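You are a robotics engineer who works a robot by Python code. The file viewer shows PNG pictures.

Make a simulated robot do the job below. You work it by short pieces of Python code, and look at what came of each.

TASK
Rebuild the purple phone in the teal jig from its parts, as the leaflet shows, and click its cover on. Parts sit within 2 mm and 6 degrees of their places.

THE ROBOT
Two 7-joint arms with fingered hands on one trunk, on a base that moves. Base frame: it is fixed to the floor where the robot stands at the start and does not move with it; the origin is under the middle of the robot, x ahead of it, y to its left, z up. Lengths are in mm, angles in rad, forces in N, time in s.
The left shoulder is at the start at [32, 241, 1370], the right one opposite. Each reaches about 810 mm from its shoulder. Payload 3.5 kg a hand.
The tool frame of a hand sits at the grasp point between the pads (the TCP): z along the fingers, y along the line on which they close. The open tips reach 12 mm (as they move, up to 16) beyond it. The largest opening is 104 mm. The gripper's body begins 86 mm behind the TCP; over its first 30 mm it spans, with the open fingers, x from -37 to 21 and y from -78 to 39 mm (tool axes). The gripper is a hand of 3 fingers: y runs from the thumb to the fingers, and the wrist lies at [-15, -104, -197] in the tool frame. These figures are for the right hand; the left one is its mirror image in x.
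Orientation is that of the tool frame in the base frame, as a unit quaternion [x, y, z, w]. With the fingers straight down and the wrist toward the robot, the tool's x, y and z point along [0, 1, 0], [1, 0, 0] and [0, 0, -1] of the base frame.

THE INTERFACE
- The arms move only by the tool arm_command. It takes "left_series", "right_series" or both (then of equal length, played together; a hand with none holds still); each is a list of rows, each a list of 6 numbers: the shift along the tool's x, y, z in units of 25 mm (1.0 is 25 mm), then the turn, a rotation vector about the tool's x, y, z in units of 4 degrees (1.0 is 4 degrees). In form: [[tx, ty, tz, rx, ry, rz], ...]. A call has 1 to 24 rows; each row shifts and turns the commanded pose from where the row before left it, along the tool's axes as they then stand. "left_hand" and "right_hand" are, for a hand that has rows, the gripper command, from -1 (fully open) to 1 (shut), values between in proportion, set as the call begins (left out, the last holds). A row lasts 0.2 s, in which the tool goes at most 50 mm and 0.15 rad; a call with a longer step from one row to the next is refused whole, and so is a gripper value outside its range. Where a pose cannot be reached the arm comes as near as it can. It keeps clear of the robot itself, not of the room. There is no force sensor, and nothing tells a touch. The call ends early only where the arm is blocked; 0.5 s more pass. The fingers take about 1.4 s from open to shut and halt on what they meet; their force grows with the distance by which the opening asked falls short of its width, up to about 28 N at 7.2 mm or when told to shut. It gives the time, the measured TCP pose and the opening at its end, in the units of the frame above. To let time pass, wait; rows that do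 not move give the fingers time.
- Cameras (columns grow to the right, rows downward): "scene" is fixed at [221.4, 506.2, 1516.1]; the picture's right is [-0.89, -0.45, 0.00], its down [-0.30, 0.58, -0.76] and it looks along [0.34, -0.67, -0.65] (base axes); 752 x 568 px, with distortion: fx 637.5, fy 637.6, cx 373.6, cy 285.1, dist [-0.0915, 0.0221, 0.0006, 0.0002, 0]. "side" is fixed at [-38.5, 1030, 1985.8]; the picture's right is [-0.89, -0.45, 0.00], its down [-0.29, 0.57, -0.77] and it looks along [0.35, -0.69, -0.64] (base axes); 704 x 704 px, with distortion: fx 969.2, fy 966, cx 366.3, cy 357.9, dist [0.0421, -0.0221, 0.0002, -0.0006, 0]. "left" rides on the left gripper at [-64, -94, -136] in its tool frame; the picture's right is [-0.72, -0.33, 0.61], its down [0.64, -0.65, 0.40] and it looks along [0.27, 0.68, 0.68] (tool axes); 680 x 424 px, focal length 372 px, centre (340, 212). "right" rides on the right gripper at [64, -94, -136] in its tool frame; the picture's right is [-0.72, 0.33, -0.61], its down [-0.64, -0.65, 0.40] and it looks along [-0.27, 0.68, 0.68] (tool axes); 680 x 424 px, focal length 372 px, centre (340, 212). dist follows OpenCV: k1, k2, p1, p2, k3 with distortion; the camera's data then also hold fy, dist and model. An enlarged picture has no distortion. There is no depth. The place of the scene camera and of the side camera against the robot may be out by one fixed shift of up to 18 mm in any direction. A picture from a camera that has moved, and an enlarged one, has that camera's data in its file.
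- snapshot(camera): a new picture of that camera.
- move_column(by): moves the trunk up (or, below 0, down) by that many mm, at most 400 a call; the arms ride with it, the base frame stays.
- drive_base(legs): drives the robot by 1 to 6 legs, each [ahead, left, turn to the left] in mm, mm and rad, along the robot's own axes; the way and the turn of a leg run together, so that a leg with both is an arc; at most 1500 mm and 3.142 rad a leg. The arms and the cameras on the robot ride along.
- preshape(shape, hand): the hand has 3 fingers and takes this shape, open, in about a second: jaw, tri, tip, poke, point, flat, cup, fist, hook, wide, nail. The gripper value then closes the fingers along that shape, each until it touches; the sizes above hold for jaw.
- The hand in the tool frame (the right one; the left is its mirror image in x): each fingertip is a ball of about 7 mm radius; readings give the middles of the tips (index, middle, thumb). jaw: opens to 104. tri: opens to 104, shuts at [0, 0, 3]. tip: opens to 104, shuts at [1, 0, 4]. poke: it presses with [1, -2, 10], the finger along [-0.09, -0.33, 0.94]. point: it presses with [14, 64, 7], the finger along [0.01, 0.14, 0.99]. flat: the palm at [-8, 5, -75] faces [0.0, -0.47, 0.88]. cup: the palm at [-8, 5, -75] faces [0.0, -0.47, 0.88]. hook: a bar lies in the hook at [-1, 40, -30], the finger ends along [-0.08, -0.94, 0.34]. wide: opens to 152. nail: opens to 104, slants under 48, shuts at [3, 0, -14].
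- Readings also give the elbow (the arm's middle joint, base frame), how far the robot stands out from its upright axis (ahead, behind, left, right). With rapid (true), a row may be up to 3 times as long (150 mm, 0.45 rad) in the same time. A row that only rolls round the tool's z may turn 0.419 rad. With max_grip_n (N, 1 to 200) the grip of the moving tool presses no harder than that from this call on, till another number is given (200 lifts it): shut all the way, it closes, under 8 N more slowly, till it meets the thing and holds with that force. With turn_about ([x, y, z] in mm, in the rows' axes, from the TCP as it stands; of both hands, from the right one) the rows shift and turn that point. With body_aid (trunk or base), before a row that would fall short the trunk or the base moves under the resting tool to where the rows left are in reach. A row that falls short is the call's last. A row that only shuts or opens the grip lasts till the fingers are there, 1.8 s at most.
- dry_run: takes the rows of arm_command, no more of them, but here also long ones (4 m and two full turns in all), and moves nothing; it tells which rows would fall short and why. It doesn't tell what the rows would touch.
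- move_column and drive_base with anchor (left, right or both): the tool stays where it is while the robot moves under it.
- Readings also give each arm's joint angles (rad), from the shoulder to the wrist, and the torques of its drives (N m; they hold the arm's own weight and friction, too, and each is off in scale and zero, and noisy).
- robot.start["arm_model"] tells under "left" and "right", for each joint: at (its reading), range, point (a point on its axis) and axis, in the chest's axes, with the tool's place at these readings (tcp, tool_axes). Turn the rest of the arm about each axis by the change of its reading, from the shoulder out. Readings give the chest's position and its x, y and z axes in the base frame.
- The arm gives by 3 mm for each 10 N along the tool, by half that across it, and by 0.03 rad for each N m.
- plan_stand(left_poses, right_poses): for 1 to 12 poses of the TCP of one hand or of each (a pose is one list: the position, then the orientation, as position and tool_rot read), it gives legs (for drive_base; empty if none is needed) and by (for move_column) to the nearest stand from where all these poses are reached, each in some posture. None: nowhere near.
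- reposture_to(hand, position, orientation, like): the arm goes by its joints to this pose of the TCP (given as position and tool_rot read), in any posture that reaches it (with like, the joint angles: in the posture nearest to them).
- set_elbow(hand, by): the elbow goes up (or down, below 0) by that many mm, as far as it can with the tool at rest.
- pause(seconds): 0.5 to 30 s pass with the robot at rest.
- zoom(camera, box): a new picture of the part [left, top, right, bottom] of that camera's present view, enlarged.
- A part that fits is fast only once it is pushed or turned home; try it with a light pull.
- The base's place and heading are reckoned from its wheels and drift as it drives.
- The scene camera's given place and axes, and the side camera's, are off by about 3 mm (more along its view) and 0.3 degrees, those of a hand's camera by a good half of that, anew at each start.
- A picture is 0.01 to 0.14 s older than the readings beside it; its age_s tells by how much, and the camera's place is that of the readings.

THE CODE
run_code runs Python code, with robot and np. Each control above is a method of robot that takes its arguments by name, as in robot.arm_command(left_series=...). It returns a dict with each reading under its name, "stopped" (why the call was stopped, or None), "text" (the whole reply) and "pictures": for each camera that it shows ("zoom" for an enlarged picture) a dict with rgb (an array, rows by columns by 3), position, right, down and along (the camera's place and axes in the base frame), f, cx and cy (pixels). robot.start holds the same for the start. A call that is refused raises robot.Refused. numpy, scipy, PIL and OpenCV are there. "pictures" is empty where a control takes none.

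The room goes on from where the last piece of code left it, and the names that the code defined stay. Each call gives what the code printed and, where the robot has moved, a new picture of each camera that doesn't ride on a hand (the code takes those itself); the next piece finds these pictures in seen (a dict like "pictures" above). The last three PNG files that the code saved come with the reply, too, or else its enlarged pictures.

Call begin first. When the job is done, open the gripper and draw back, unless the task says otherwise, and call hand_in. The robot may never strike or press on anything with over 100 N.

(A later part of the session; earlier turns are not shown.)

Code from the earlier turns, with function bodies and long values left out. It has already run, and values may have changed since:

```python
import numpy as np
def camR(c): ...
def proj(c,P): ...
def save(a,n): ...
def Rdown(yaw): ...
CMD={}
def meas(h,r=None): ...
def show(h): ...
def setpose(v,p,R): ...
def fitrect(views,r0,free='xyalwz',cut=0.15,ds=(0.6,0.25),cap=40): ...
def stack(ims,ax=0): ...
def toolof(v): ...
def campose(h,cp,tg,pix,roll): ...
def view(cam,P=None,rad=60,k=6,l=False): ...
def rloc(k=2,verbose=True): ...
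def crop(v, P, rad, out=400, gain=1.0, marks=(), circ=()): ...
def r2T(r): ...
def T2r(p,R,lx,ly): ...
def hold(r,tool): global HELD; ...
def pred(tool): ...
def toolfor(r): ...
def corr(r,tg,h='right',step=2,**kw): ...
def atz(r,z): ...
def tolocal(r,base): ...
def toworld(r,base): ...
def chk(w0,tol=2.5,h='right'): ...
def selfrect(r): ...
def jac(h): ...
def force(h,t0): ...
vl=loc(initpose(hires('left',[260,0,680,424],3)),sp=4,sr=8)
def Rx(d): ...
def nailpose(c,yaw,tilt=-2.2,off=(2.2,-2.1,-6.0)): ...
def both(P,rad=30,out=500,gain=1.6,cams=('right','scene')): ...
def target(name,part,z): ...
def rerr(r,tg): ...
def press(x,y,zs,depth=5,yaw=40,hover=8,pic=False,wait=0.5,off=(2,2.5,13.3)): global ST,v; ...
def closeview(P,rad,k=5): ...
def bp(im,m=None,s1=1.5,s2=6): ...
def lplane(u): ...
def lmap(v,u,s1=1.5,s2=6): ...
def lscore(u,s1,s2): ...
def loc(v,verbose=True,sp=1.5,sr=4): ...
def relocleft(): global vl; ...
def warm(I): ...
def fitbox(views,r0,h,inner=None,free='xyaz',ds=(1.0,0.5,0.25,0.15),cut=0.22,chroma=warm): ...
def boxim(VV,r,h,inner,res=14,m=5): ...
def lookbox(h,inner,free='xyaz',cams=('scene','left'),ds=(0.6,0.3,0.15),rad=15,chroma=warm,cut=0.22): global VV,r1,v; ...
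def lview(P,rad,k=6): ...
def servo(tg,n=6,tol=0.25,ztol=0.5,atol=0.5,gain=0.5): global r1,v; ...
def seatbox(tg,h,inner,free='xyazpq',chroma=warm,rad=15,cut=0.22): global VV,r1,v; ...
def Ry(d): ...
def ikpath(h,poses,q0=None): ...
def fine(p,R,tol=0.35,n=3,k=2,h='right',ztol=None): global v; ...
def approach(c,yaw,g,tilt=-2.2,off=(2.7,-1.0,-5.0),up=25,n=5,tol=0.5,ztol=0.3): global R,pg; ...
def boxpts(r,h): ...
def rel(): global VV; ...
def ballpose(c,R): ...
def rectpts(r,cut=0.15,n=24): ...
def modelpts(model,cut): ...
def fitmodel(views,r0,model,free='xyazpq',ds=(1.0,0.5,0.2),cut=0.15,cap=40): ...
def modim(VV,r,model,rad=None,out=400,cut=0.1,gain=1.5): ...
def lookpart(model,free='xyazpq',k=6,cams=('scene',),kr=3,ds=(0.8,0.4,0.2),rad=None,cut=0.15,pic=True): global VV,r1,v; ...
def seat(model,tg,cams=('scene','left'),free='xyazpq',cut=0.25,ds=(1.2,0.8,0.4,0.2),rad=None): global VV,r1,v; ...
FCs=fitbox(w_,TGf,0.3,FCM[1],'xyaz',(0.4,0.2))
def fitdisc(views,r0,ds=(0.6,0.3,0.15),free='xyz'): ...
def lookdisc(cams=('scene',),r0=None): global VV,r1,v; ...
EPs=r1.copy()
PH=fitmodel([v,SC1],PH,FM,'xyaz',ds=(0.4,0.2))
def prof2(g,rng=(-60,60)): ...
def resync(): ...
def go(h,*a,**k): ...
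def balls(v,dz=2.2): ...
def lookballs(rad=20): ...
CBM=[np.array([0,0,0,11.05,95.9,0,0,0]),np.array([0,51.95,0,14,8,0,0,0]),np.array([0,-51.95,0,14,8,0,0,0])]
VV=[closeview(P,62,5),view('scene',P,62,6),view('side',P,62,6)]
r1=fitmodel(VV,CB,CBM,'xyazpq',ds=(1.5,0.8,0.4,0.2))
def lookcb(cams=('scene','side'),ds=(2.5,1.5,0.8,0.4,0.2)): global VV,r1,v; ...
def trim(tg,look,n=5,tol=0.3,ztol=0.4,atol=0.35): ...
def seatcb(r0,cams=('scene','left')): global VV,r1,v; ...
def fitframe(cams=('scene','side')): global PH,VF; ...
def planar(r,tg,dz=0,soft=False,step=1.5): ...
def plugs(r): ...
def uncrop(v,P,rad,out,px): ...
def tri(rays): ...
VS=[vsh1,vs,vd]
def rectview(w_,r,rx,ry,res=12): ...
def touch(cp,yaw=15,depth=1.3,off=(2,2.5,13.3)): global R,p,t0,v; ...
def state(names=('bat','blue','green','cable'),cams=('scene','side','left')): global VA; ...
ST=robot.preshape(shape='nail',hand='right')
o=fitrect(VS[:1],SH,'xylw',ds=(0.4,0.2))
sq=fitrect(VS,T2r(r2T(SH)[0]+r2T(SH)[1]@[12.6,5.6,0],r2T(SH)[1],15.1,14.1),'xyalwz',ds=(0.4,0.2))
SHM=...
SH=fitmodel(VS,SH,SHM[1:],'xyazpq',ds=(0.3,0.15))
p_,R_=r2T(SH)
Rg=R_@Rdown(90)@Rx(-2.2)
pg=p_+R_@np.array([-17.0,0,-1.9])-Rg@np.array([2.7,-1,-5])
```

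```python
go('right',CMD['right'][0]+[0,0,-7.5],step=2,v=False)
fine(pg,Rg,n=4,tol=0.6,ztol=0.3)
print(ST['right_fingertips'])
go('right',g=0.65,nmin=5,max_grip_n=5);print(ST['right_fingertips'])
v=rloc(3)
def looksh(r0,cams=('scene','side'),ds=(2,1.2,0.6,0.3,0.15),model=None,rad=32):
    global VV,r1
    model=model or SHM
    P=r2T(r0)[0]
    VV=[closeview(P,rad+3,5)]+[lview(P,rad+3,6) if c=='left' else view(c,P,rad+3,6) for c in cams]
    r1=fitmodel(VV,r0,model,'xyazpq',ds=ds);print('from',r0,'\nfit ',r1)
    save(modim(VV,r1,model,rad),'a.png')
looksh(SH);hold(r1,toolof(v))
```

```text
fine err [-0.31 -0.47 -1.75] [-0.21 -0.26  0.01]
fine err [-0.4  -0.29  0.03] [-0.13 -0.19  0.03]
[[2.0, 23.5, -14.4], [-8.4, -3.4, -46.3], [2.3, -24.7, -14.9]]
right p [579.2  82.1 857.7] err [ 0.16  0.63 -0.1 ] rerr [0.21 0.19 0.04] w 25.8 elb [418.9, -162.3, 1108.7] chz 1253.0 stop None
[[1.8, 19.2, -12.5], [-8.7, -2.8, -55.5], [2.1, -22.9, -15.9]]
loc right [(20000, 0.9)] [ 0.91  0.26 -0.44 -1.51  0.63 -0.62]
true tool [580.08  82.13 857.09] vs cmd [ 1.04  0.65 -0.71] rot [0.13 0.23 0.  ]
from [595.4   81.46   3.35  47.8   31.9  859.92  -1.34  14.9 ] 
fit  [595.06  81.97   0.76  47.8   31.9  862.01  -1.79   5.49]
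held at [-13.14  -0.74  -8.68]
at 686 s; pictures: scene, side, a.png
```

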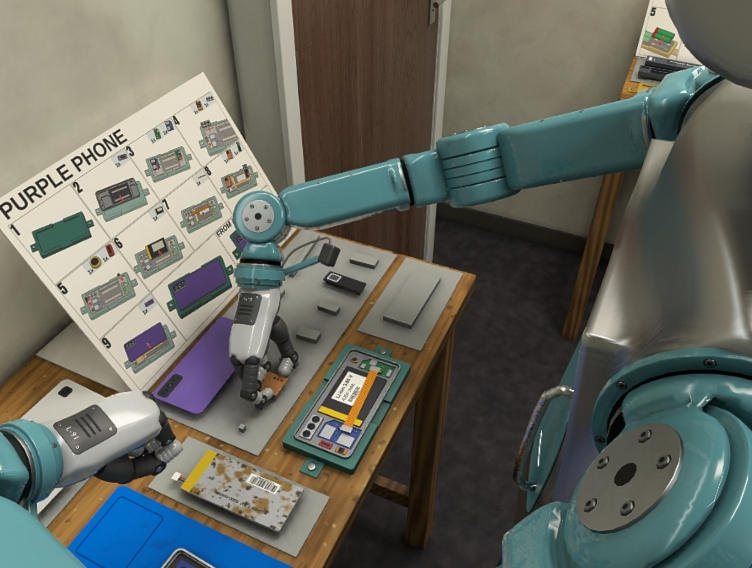

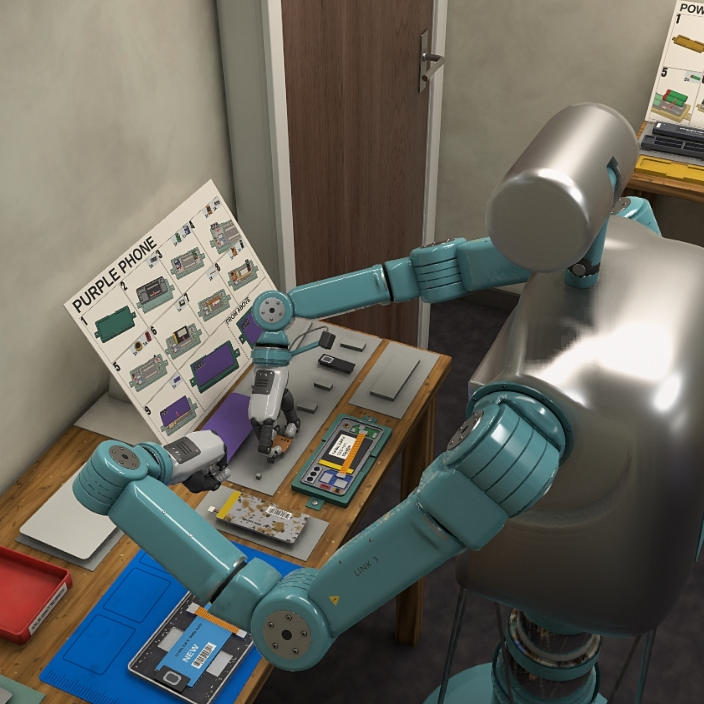

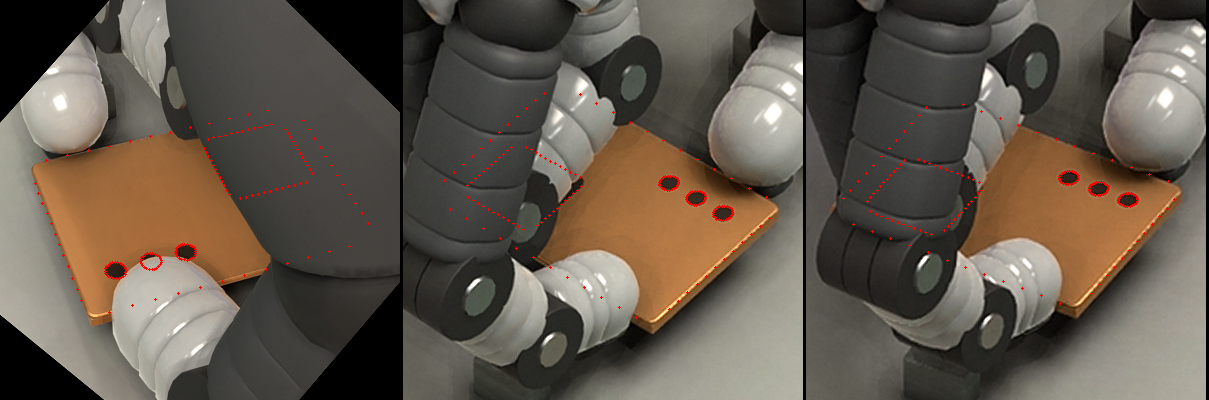

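```python
go('right',CMD['right'][0]+[0,0,12],step=2.5);print(ST['right_fingertips'])
v=rloc(3);looksh(pred(toolof(v)),ds=(3,2,1.2,0.6,0.3,0.15));hold(r1,toolof(v))
```

```text
right p [579.6  82.  870.3] err [0.56 0.53 0.5 ] rerr [0.21 0.19 0.04] w 25.8 elb [419.9, -171.5, 1115.1] chz 1253.0 stop None
[[1.8, 19.2, -12.5], [-9.4, -3.1, -57.1], [2.1, -22.9, -15.9]]
loc right [(20000, 0.92)] [ 0.49  0.44 -0.59 -0.73  0.76 -0.71]
true tool [580.05  82.31 869.62] vs cmd [ 1.01  0.84 -0.18] rot [ 0.17  0.24 -0.  ]
from [595.03  82.15   0.75  47.8   31.9  874.53  -1.74   5.5 ] 
fit  [595.01  82.05   0.81  47.8   31.9  874.58  -1.71   6.05]
held at [-13.1   -0.84  -8.72]
at 687 s; pictures: scene, side, a.png
```

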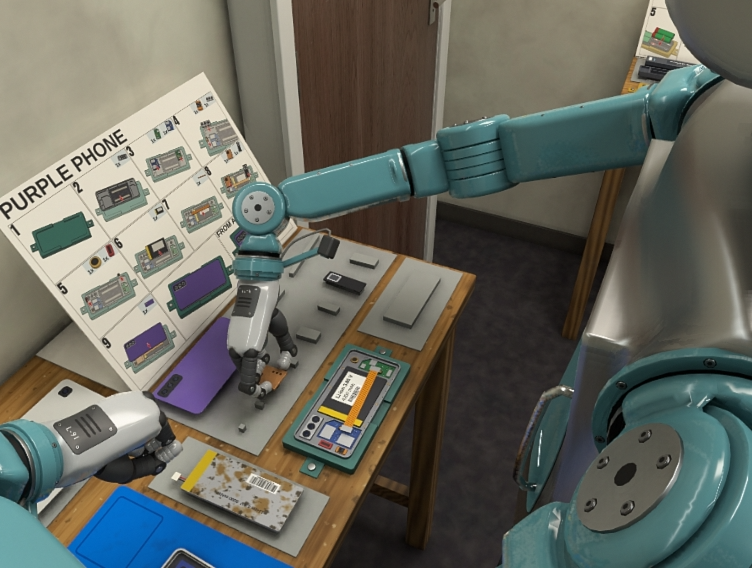

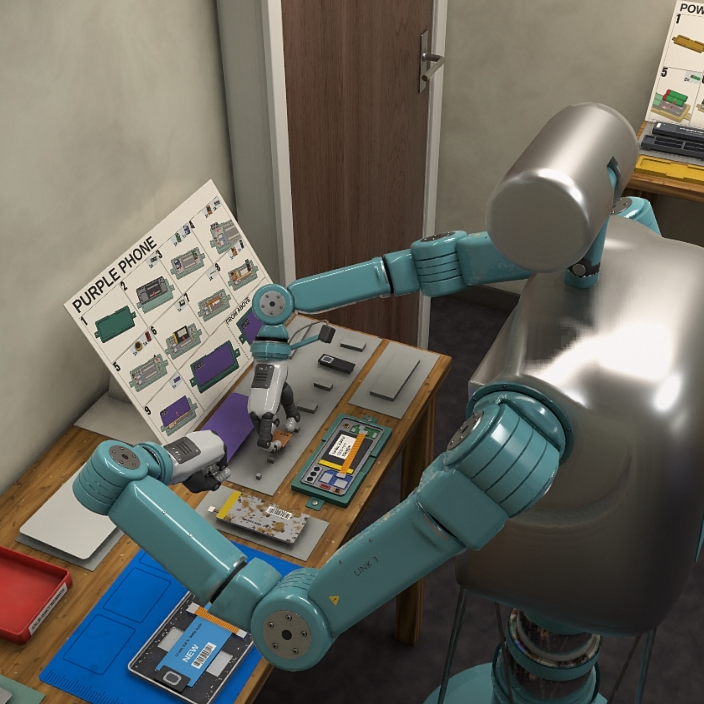

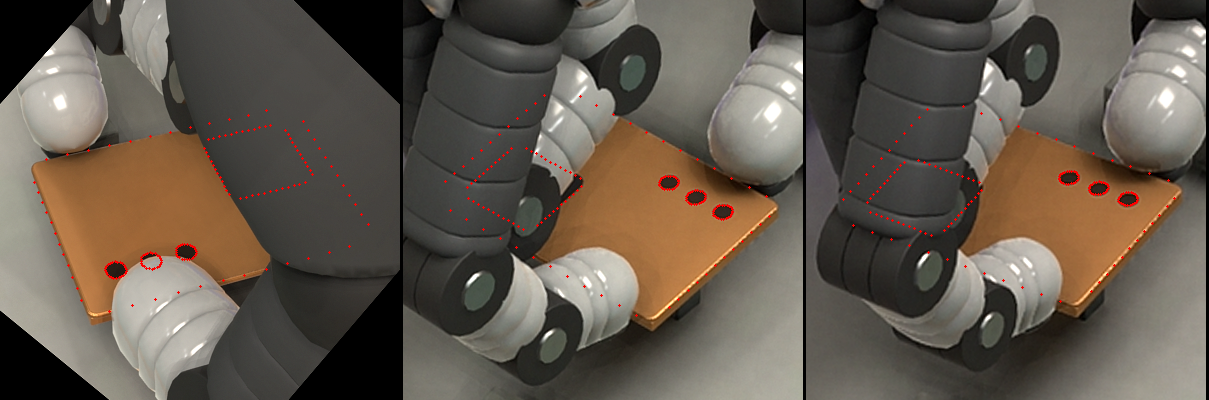

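```python
print(vl['position'],camR(vl))
resync()
Rs=Rx(55)@Rdown(90);ps=np.array([505,50,965.])
ikpath('right',[([560,70,950],Rdown(92)),(ps,Rs)])
print(proj(vl,np.array([ps,ps+[30,0,0]])),vl['rgb'].shape)
go('right',CMD['right'][0]+[0,0,30],step=10,v=False)
go('right',[560,70,950],Rdown(92),step=15,rstep=0.08,v=False)
go('right',ps,Rs,step=15,rstep=0.08)
r0=pred(meas('right'));P=r2T(r0)[0];print(r0)
wl=view('left',P,40,6);setpose(wl,vl['position'],camR(vl))
save(crop(wl,P,36,900,1.8),'a.png')
```

```text
[ 519.26  432.95 1054.81] [[-0.45  0.22 -0.86]
 [ 0.87  0.3  -0.38]
 [ 0.17 -0.93 -0.33]]
[560.  70. 950.] True True [ 1.27  0.46 -1.35  1.54  1.6  -1.07 -0.66] elbow [ 414.15 -260.43 1148.93] wrist [ 578.55  -33.91 1147.34]
[505.  50. 965.] True True [ 0.55  0.63 -0.78  1.57  2.41 -0.97 -1.67] elbow [ 281.87 -313.52 1030.76] wrist [ 520.02 -171.48  992.65]
[[242.99 370.22]
 [203.95 449.03]] (1270, 1260, 3)
right p [503.1  47.9 965.5] err [-1.9 -2.1  0.5] rerr [-0.23  0.1   0.31] w 25.5 elb [281.5, -313.6, 1028.3] chz 1252.9 stop None
[516.25  40.36  -6.9   47.8   31.9  969.82  51.06 -10.  ]
at 693 s; pictures: scene, side, a.png
```

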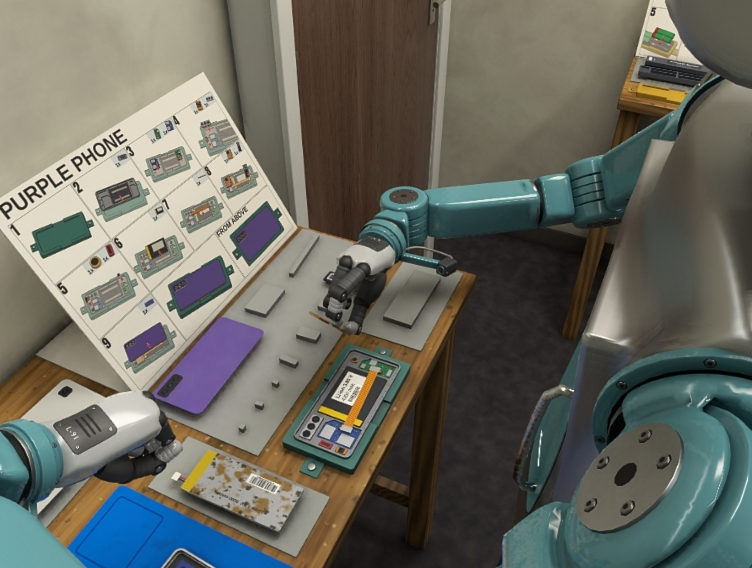

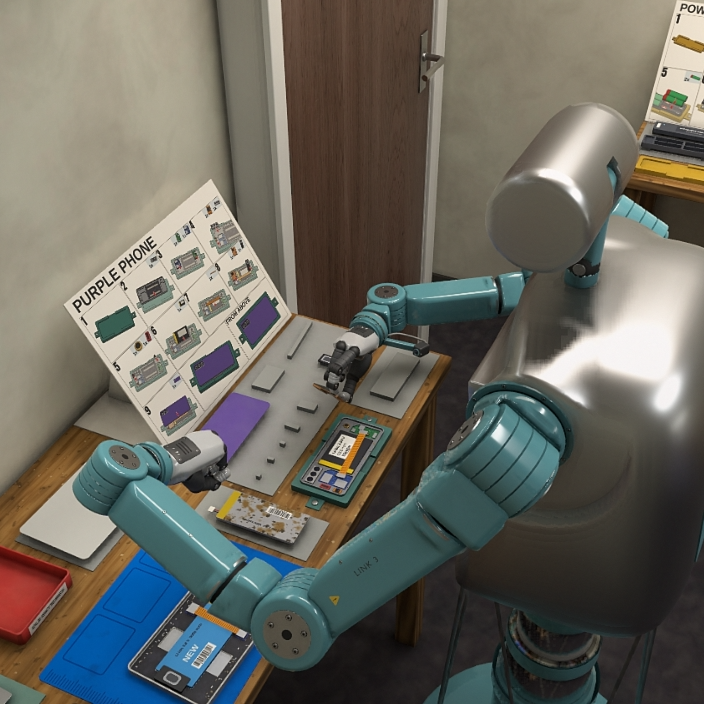

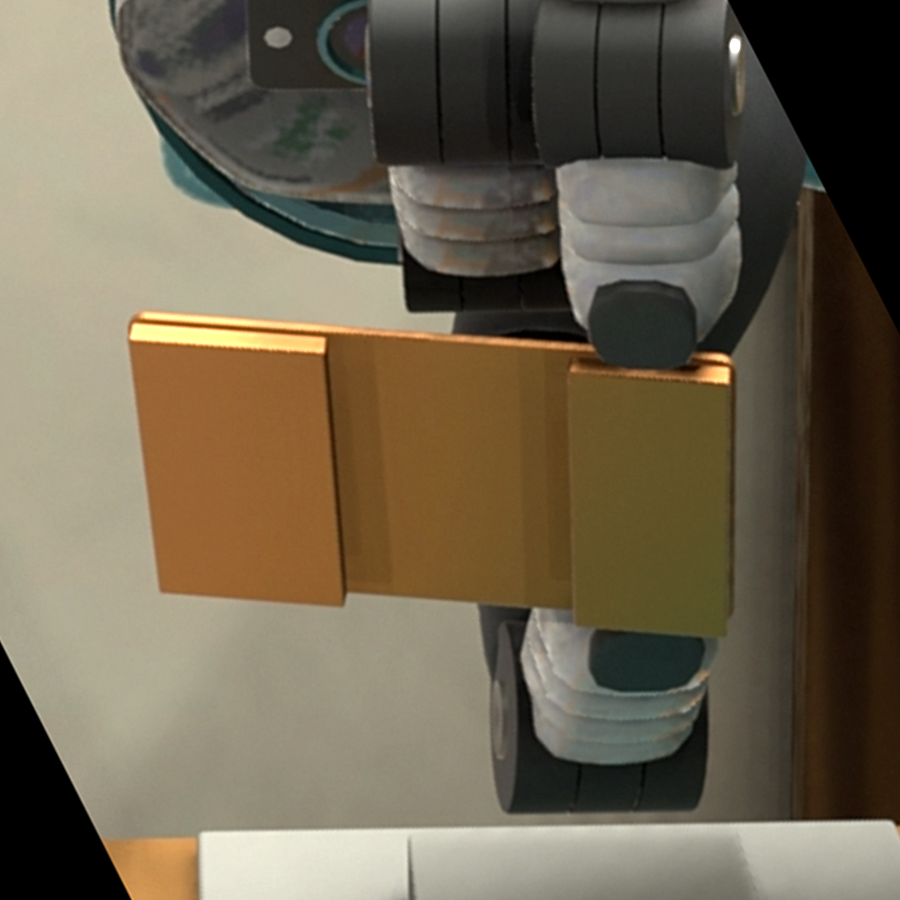

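```python
tp=np.array([496.3,-160,0.5,47.8,31.9,863.3,0,0])
pt,Rt=toolfor(atz(tp,878));print(pt,Rt)
ikpath('right',[([500,-60,950],Rt),(pt+[0,0,25],Rt),(pt,Rt)])
go('right',[500,-60,950],Rt,step=15,rstep=0.08,v=False)
go('right',pt+[0,0,25],Rt,step=18,v=False)
go('right',pt,Rt,step=8)
v=rloc(3);looksh(pred(toolof(v)),ds=(3,2,1.2,0.6,0.3,0.15));hold(r1,toolof(v))
```

```text
[ 481.95 -159.49  871.5 ] [[-0.99 -0.05 -0.16]
 [-0.06  1.    0.05]
 [ 0.16  0.06 -0.99]]
[500. -60. 950.] True True [ 1.09  0.84 -1.16  1.74  1.82 -1.22 -0.85] elbow [ 342.27 -358.77 1139.73] wrist [ 551.37 -172.73 1136.24]
[ 481.95 -159.49  896.5 ] True True [ 0.93  1.03 -1.13  1.65  1.92 -1.22 -1.19] elbow [ 290.32 -398.05 1141.79] wrist [ 533.26 -272.18 1082.77]
[ 481.95 -159.49  871.5 ] True True [ 0.9   1.   -1.15  1.6   1.91 -1.19 -1.24] elbow [ 291.49 -392.62 1131.7 ] wrist [ 533.07 -272.14 1057.78]
right p [ 482.6 -161.5  870.2] err [ 0.65 -2.01 -1.3 ] rerr [-0.13  0.06  0.19] w 25.3 elb [291.7, -393.5, 1130.1] chz 1252.1 stop None
loc right [(20000, 0.96)] [ 0.23  0.66  1.18  0.33  2.33 -0.71]
true tool [ 482.58 -160.82  871.32] vs cmd [ 0.63 -1.33 -0.18] rot [-0.11  0.2   0.15]
from [ 496.96 -161.28    0.65   47.8    31.9   877.77   -0.11    0.2 ] 
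fit  [ 497.23 -160.25    1.89   47.8    31.9   877.2    -0.24    2.58]
held at [-13.53   0.14  -8.16]
at 698 s; pictures: scene, side, a.png
```

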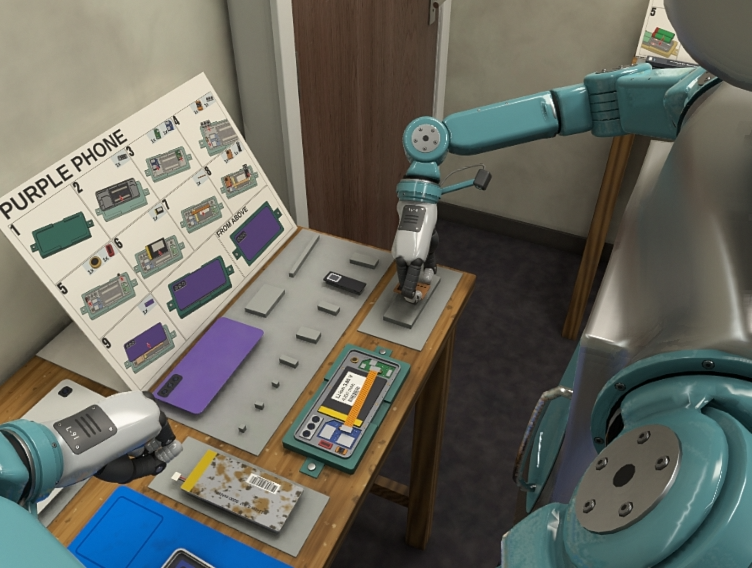

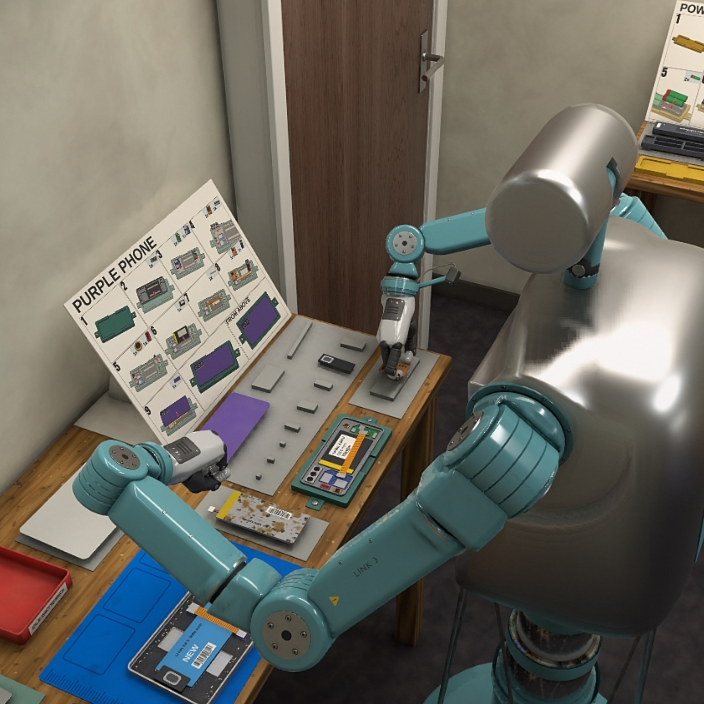

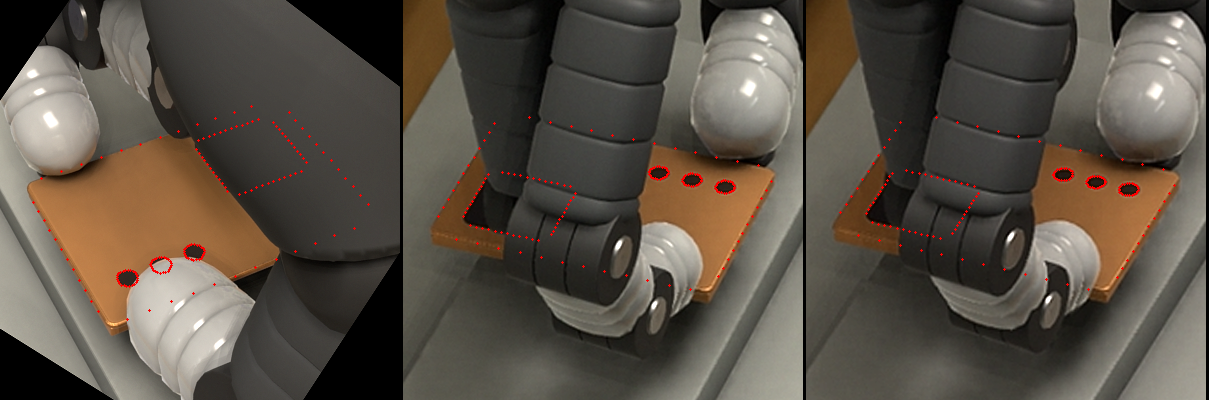

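```python
resync()
go('right',CMD['right'][0]+[-1,0,-11],step=3,v=False)
v=rloc(2,False);z=(r2T(pred(toolof(v)))[0]+r2T(pred(toolof(v)))[1]@[-17,0,0])[2];print(z)
go('right',CMD['right'][0]+[0,0,863.5-z],step=1.5,v=False)
go('right',g=0.3,nmin=3)
go('right',CMD['right'][0]+[0,0,10],step=3,v=False)
go('right',[500,-110,925],Rdown(50),step=20,v=False)
v=rloc(3);resync()
looksh(atz(tp,862.9),ds=(3,2,1.2,0.6,0.3,0.15));SH2=r1.copy()
```

```text
867.4483497502815
right p [ 479.5 -158.8  856.5] err [-2.08  2.02  0.12] rerr [ 0.21 -0.13  0.02] w 39.0 elb [291.5, -389.4, 1126.0] chz 1252.1 stop None
loc right [(20000, 0.96)] [-0.05  0.33  0.02 -0.53  1.66  0.46]
true tool [ 498.11 -108.99  924.72] vs cmd [-1.89  1.01 -0.28] rot [-0.15 -0.23  0.04]
from [ 496.3 -160.     0.5   47.8   31.9  862.9    0.     0. ] 
fit  [ 496.23 -153.11    0.82   47.8    31.9   863.15   -0.23    0.01]
at 706 s; pictures: scene, side, a.png
```

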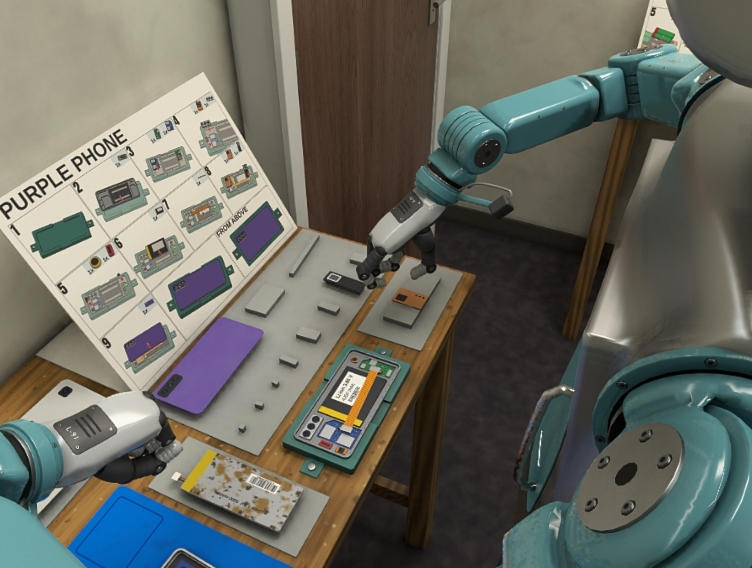

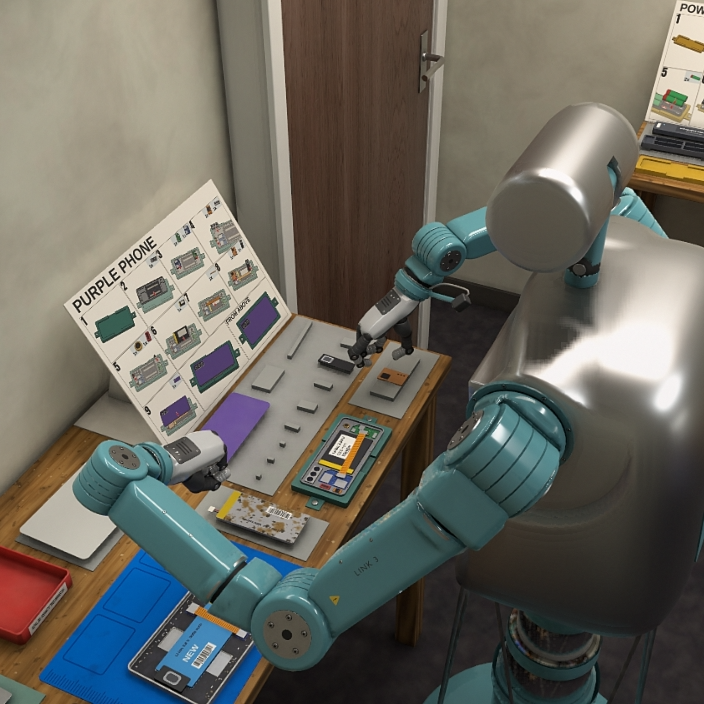

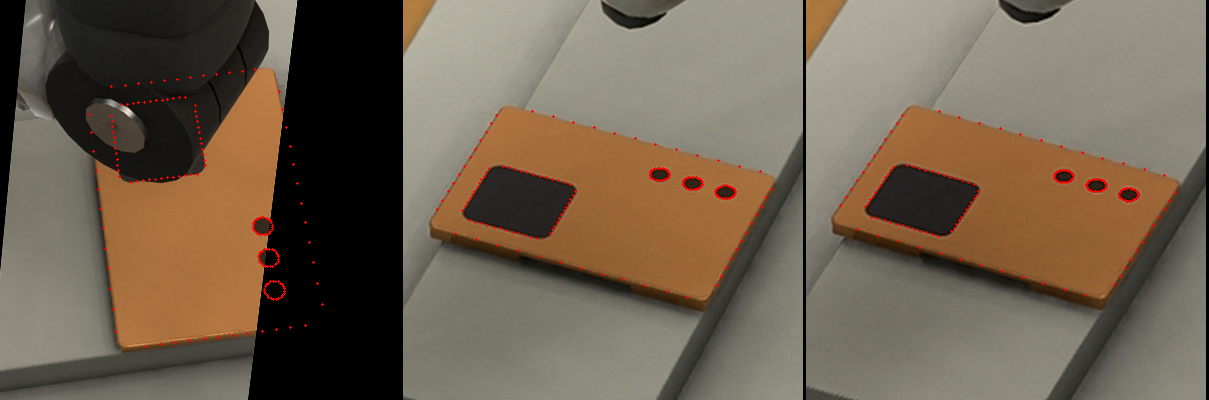

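```python
go('right',[485,-10,905],Rdown(8),step=22,g=0.68,v=False)
s=state();CBs=s['cable']
pc_,Rc_=r2T(CBs);cp=pc_-Rc_[:,1]*51.95;print(cp)
approach([cp[0],cp[1],861.3],CBs[2],0.68,tilt=-1.8,up=25,n=4,tol=0.5,ztol=0.25)
both(cp,18,460,gain=2.2,cams=('right','scene','left'))
```

```text
frame [483.28  58.25   2.64  76.67 163.65 864.4    0.     0.  ] was [483.28  58.28   2.63  76.67 163.65 864.4    0.     0.  ]
loc left [(20000, 0.83)] [ 0.08 -2.72 -2.56 -2.63  3.89  3.63]
bat [-0.25 -9.22  0.15]
blue [-10.42  51.39   0.09]
green [ -7.87 -65.36  -0.1 ]
cable [-11.94  -9.05   4.76]
[478.46  -2.86 863.1 ]
fine err [-0.11  0.55 -1.47] [-0.25 -0.11  0.02]
fine err [-0.24  0.44 -0.44] [-0.25 -0.06  0.03]
fine err [-0.48  0.41 -0.77] [-0.16  0.06  0.03]
fine err [-0.44  0.38 -0.76] [-0.17  0.09  0.03]
fine err [ 0.05 -0.33 -1.26] [-0.1  -0.04  0.03]
fine err [ 0.07 -0.34 -0.97] [-0.24 -0.13 -0.01]
right p [480.5  -4.6 857.2] err [1.09 0.23 1.83] rerr [ 0.37  0.04 -0.01] w 16.6 elb [296.6, -303.1, 1028.2] chz 1253.0 stop None
[[3.6, 14.8, -14.3], [-8.5, -3.5, -47.1], [2.0, -16.1, -15.6]]
loc left [(20000, 0.83)] [ 0.27 -2.91 -2.43 -2.67  4.01  3.6 ]
at 712 s; pictures: scene, side, a.png
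```

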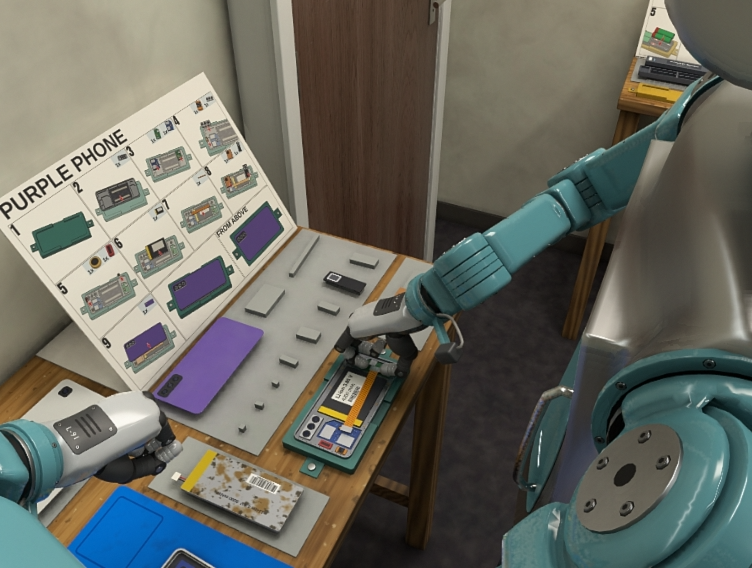

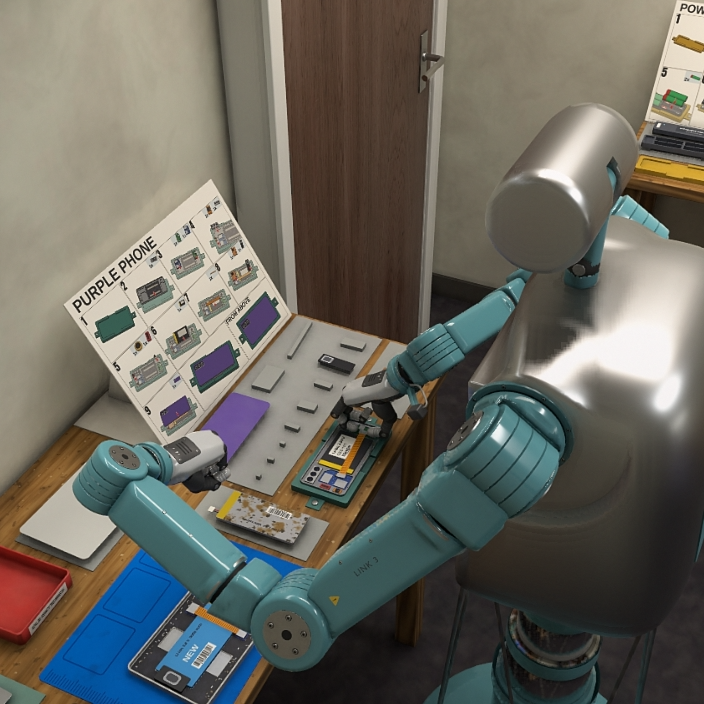

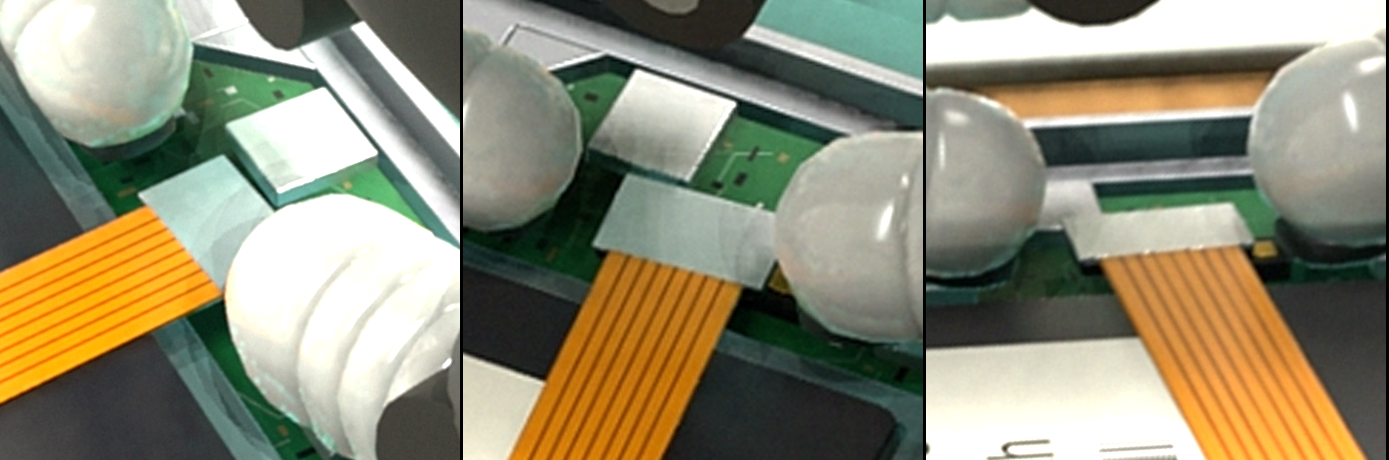

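```python
go('right',CMD['right'][0]+[0,0,0.8],v=False)
go('right',g=0.98,nmin=4,max_grip_n=15);print(ST['right_fingertips'])
t0=np.array(ST['right_joint torques']);p0=CMD['right'][0].copy()
def quick(pic=True):
    global v,VV,r1
    v=rloc(2,False);P=r2T(CBs)[0]
    VV=[closeview(P,62,4),view('scene',P,62,6),lview(P,62,4)]
    r1=fitmodel(VV,CBs,CBM,'xyaz',ds=(2,1.2,0.6,0.3));print('cable',tolocal(r1,PH)[[0,1,2,5]],'tool',toolof(v)[0],'F',force('right',t0),ST['right_fingertips'][0],ST['right_fingertips'][2])
    if pic: save(stack([modim(VV,r1,CBM),stack([crop(w_,cp,16,400,2.0) for w_ in VV],1)],0),'a.png')
quick()
go('right',CMD['right'][0]+[-3,-0.3,0],step=1.2,v=False);quick()
```

```text
right p [480.3  -5.  857.3] err [ 0.89 -0.17  1.13] rerr [ 0.21  0.03 -0.02] w 8.2 elb [292.0, -303.9, 1032.6] chz 1253.0 stop None
[[3.9, 10.2, -13.1], [-8.5, -4.6, -56.2], [3.6, -14.0, -15.4]]
loc left [(20000, 0.82)] [ 0.17 -2.85 -2.48 -2.78  3.85  3.64]
cable [-11.93  -8.9    4.56  -1.15] tool [479.74  -5.41 857.33] F [-0. -0. -0.] [3.9, 10.2, -13.1] [3.6, -14.0, -15.4]
loc left [(20000, 0.83)] [ 0.05 -2.8  -2.5  -2.93  3.61  3.72]
cable [-15.67  -8.82   5.19  -1.19] tool [476.68  -5.37 857.13] F [0.42 1.39 0.02] [3.9, 10.2, -13.1] [3.6, -14.0, -15.4]
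at 715 s; pictures: scene, side, a.png
```

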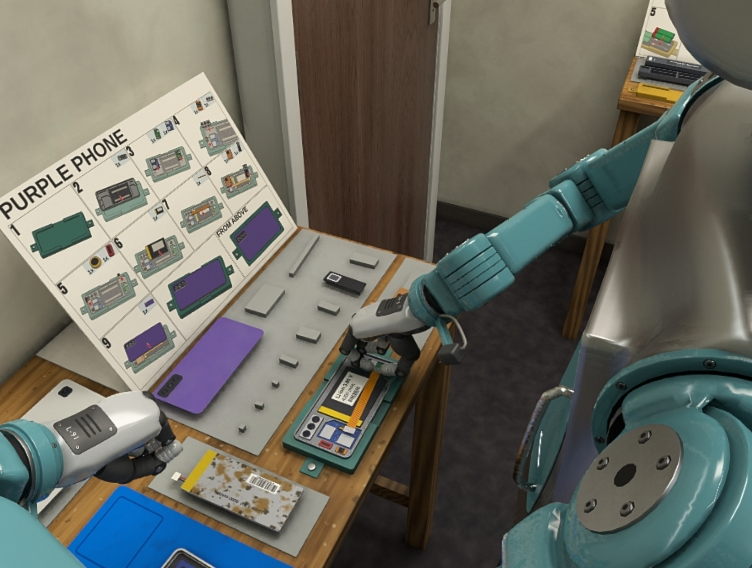

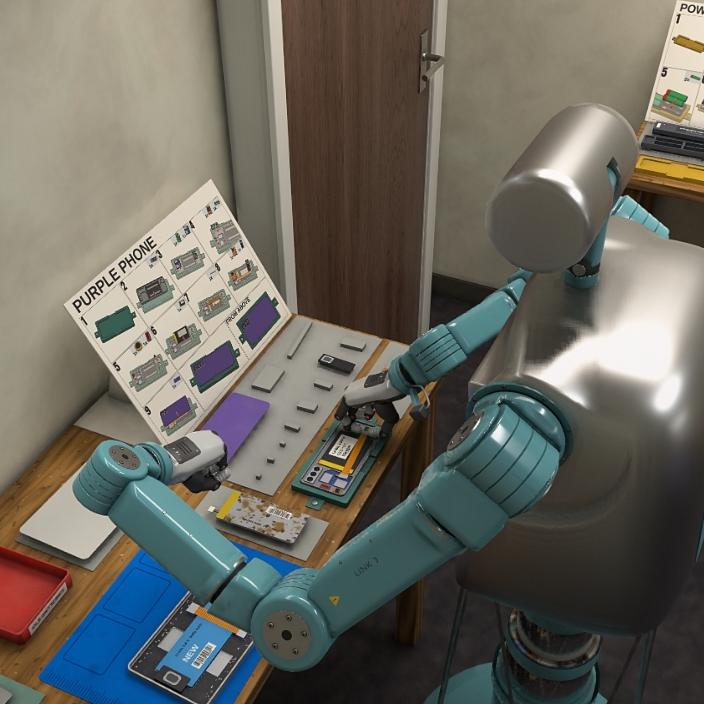

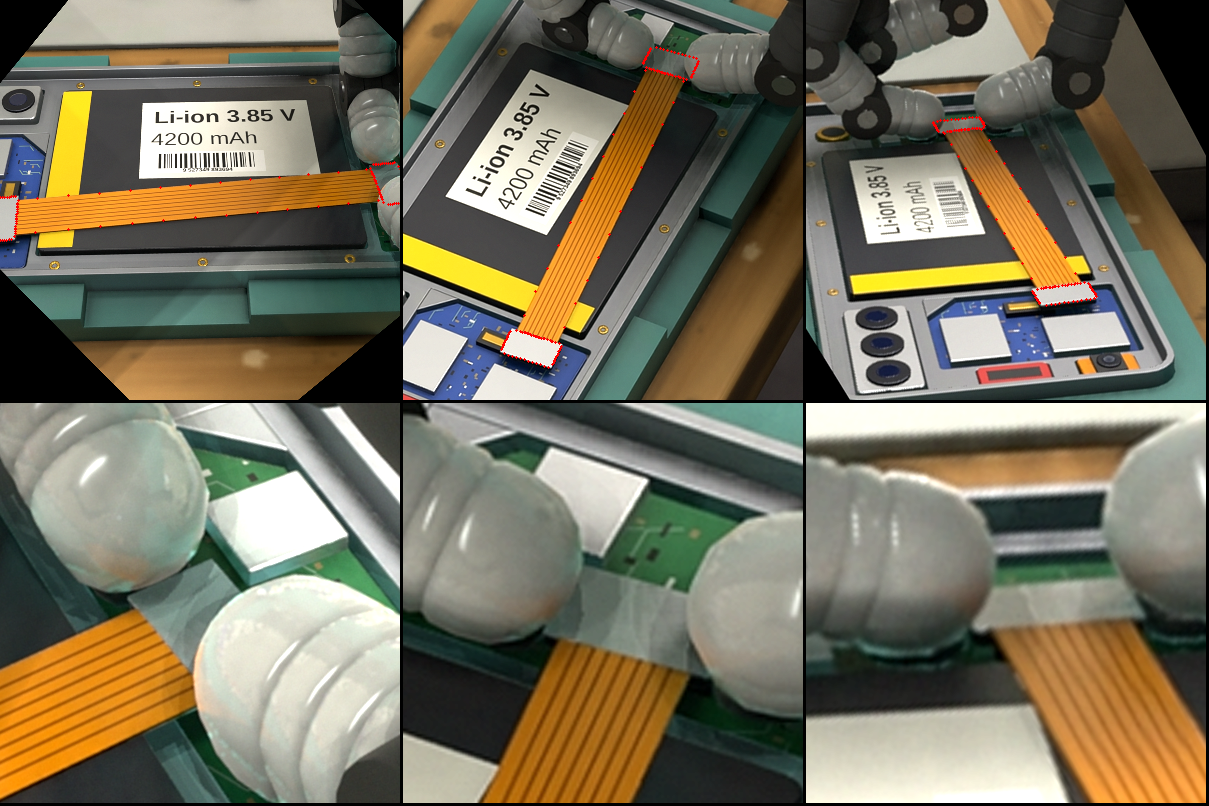

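```python
tgc=toworld(np.array([-12.0,-9.0,0,11.05,95.9,-1.3,0,0]),PH);print(tgc)
resync()
planar(r1,tgc,dz=0.8)
CBs=tgc.copy();quick()
for i in range(3):
    l=tolocal(r1,PH)
    if abs(l[0]+12)<0.3 and abs(l[1]+9)<0.35 and abs(l[2])<0.35: break
    planar(r1,tgc,soft=True);quick()
```

```text
[471.7   48.71   2.64  11.05  95.9  863.1    0.     0.  ]
loc left [(20000, 0.83)] [ 0.15 -2.79 -2.44 -2.84  3.81  3.67]
cable [-12.91  -9.15   0.61  -0.93] tool [475.23  -6.01 858.62] F [-1.08  0.22 -0.5 ] [3.9, 10.2, -13.1] [3.6, -14.0, -15.4]
loc left [(20000, 0.83)] [ 0.1  -2.88 -2.45 -2.76  3.74  3.68]
cable [-12.61  -9.35   0.27  -1.14] tool [475.28  -6.14 858.04] F [-1.05 -0.91 -0.43] [3.9, 10.2, -13.1] [3.6, -14.0, -15.4]
loc left [(20000, 0.83)] [ 0.08 -2.93 -2.43 -2.73  3.65  3.7 ]
cable [-12.54  -9.46   0.3   -1.02] tool [475.14  -6.34 858.16] F [-1.17 -1.08 -1.19] [3.9, 10.2, -13.1] [3.6, -14.0, -15.4]
loc left [(20000, 0.85)] [ 0.07 -2.9  -2.44 -2.75  3.65  3.68]
cable [-11.72  -9.02   0.34  -1.15] tool [475.96  -5.84 857.91] F [-3.2  -1.76  0.11] [3.9, 10.2, -13.1] [3.6, -14.0, -15.4]
at 718 s; pictures: scene, side, a.png
```

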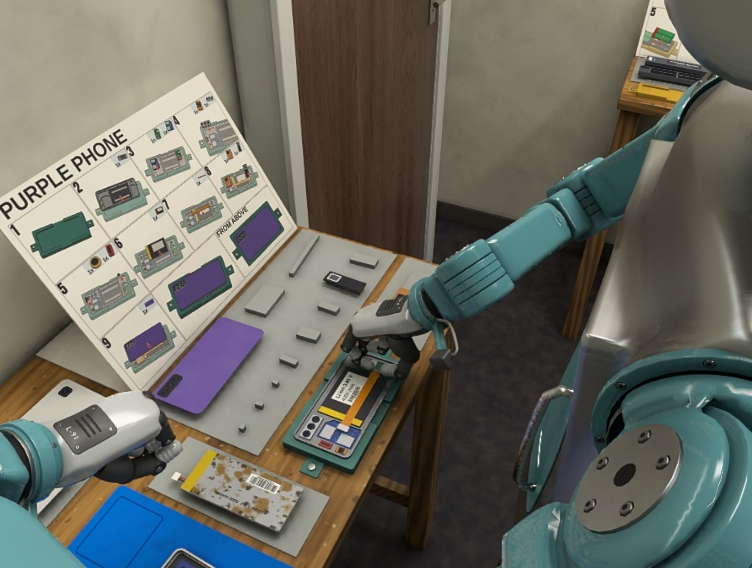

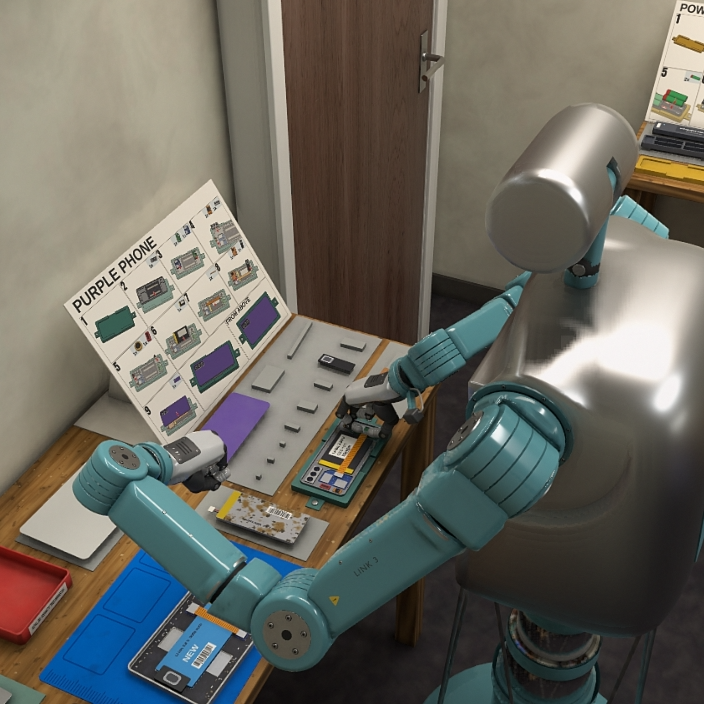

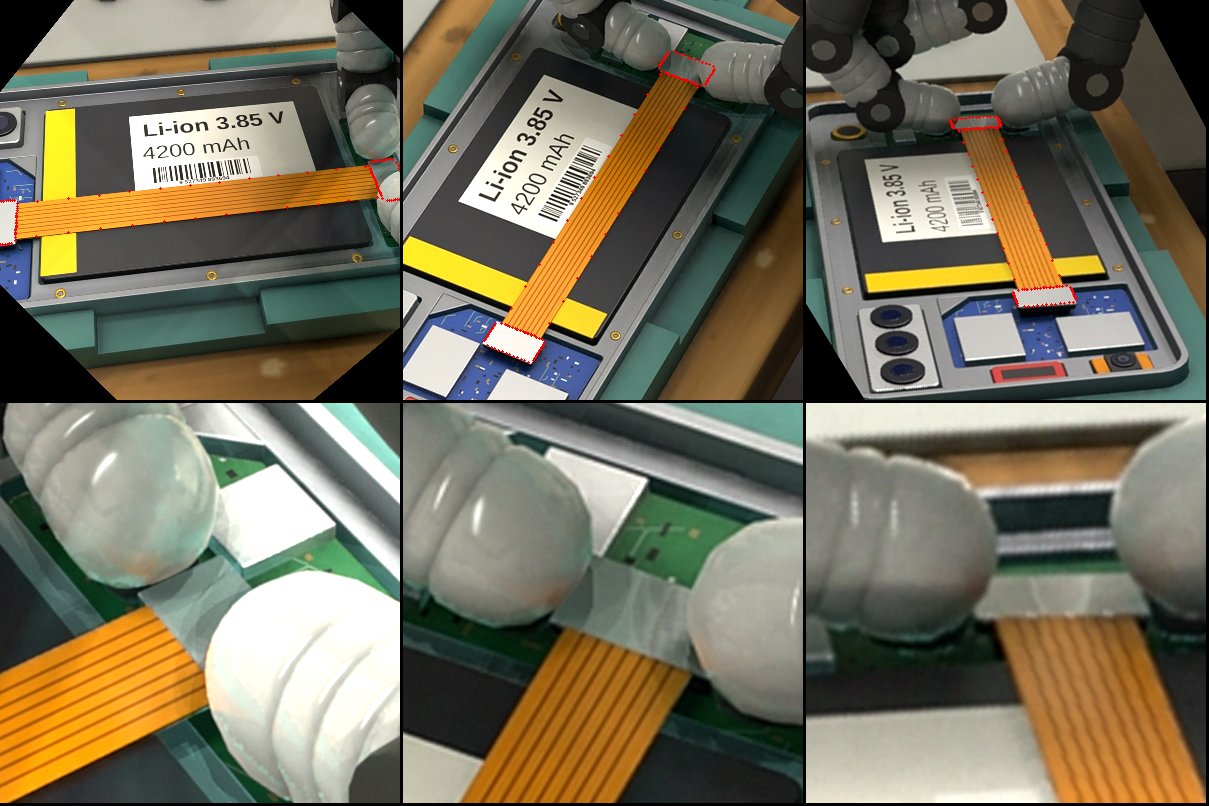

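```python
go('right',g=0.98,nmin=3,max_grip_n=4,v=False);quick(False)
go('right',g=0.72,nmin=3);quick()
```

```text
loc left [(20000, 0.83)] [ 0.1  -2.84 -2.48 -2.87  3.76  3.71]
cable [-7.66 -8.98 -4.36 -1.12] tool [476.05  -5.74 858.07] F [-0.94  0.06 -1.44] [2.4, 9.2, -13.4] [2.8, -13.8, -14.9]
right p [476.3  -5.7 857.9] err [ 0.37 -0.24 -0.03] rerr [-0.23 -0.08  0.28] w 15.2 elb [290.1, -289.8, 1022.2] chz 1252.9 stop None
loc left [(20000, 0.83)] [ 0.15 -2.88 -2.44 -2.72  3.82  3.66]
cable [-8.46 -8.88 -3.71 -1.46] tool [476.16  -5.79 858.29] F [-0.81 -1.03 -0.09] [3.3, 15.6, -12.8] [2.7, -16.5, -15.1]
at 720 s; pictures: scene, side, a.png
```

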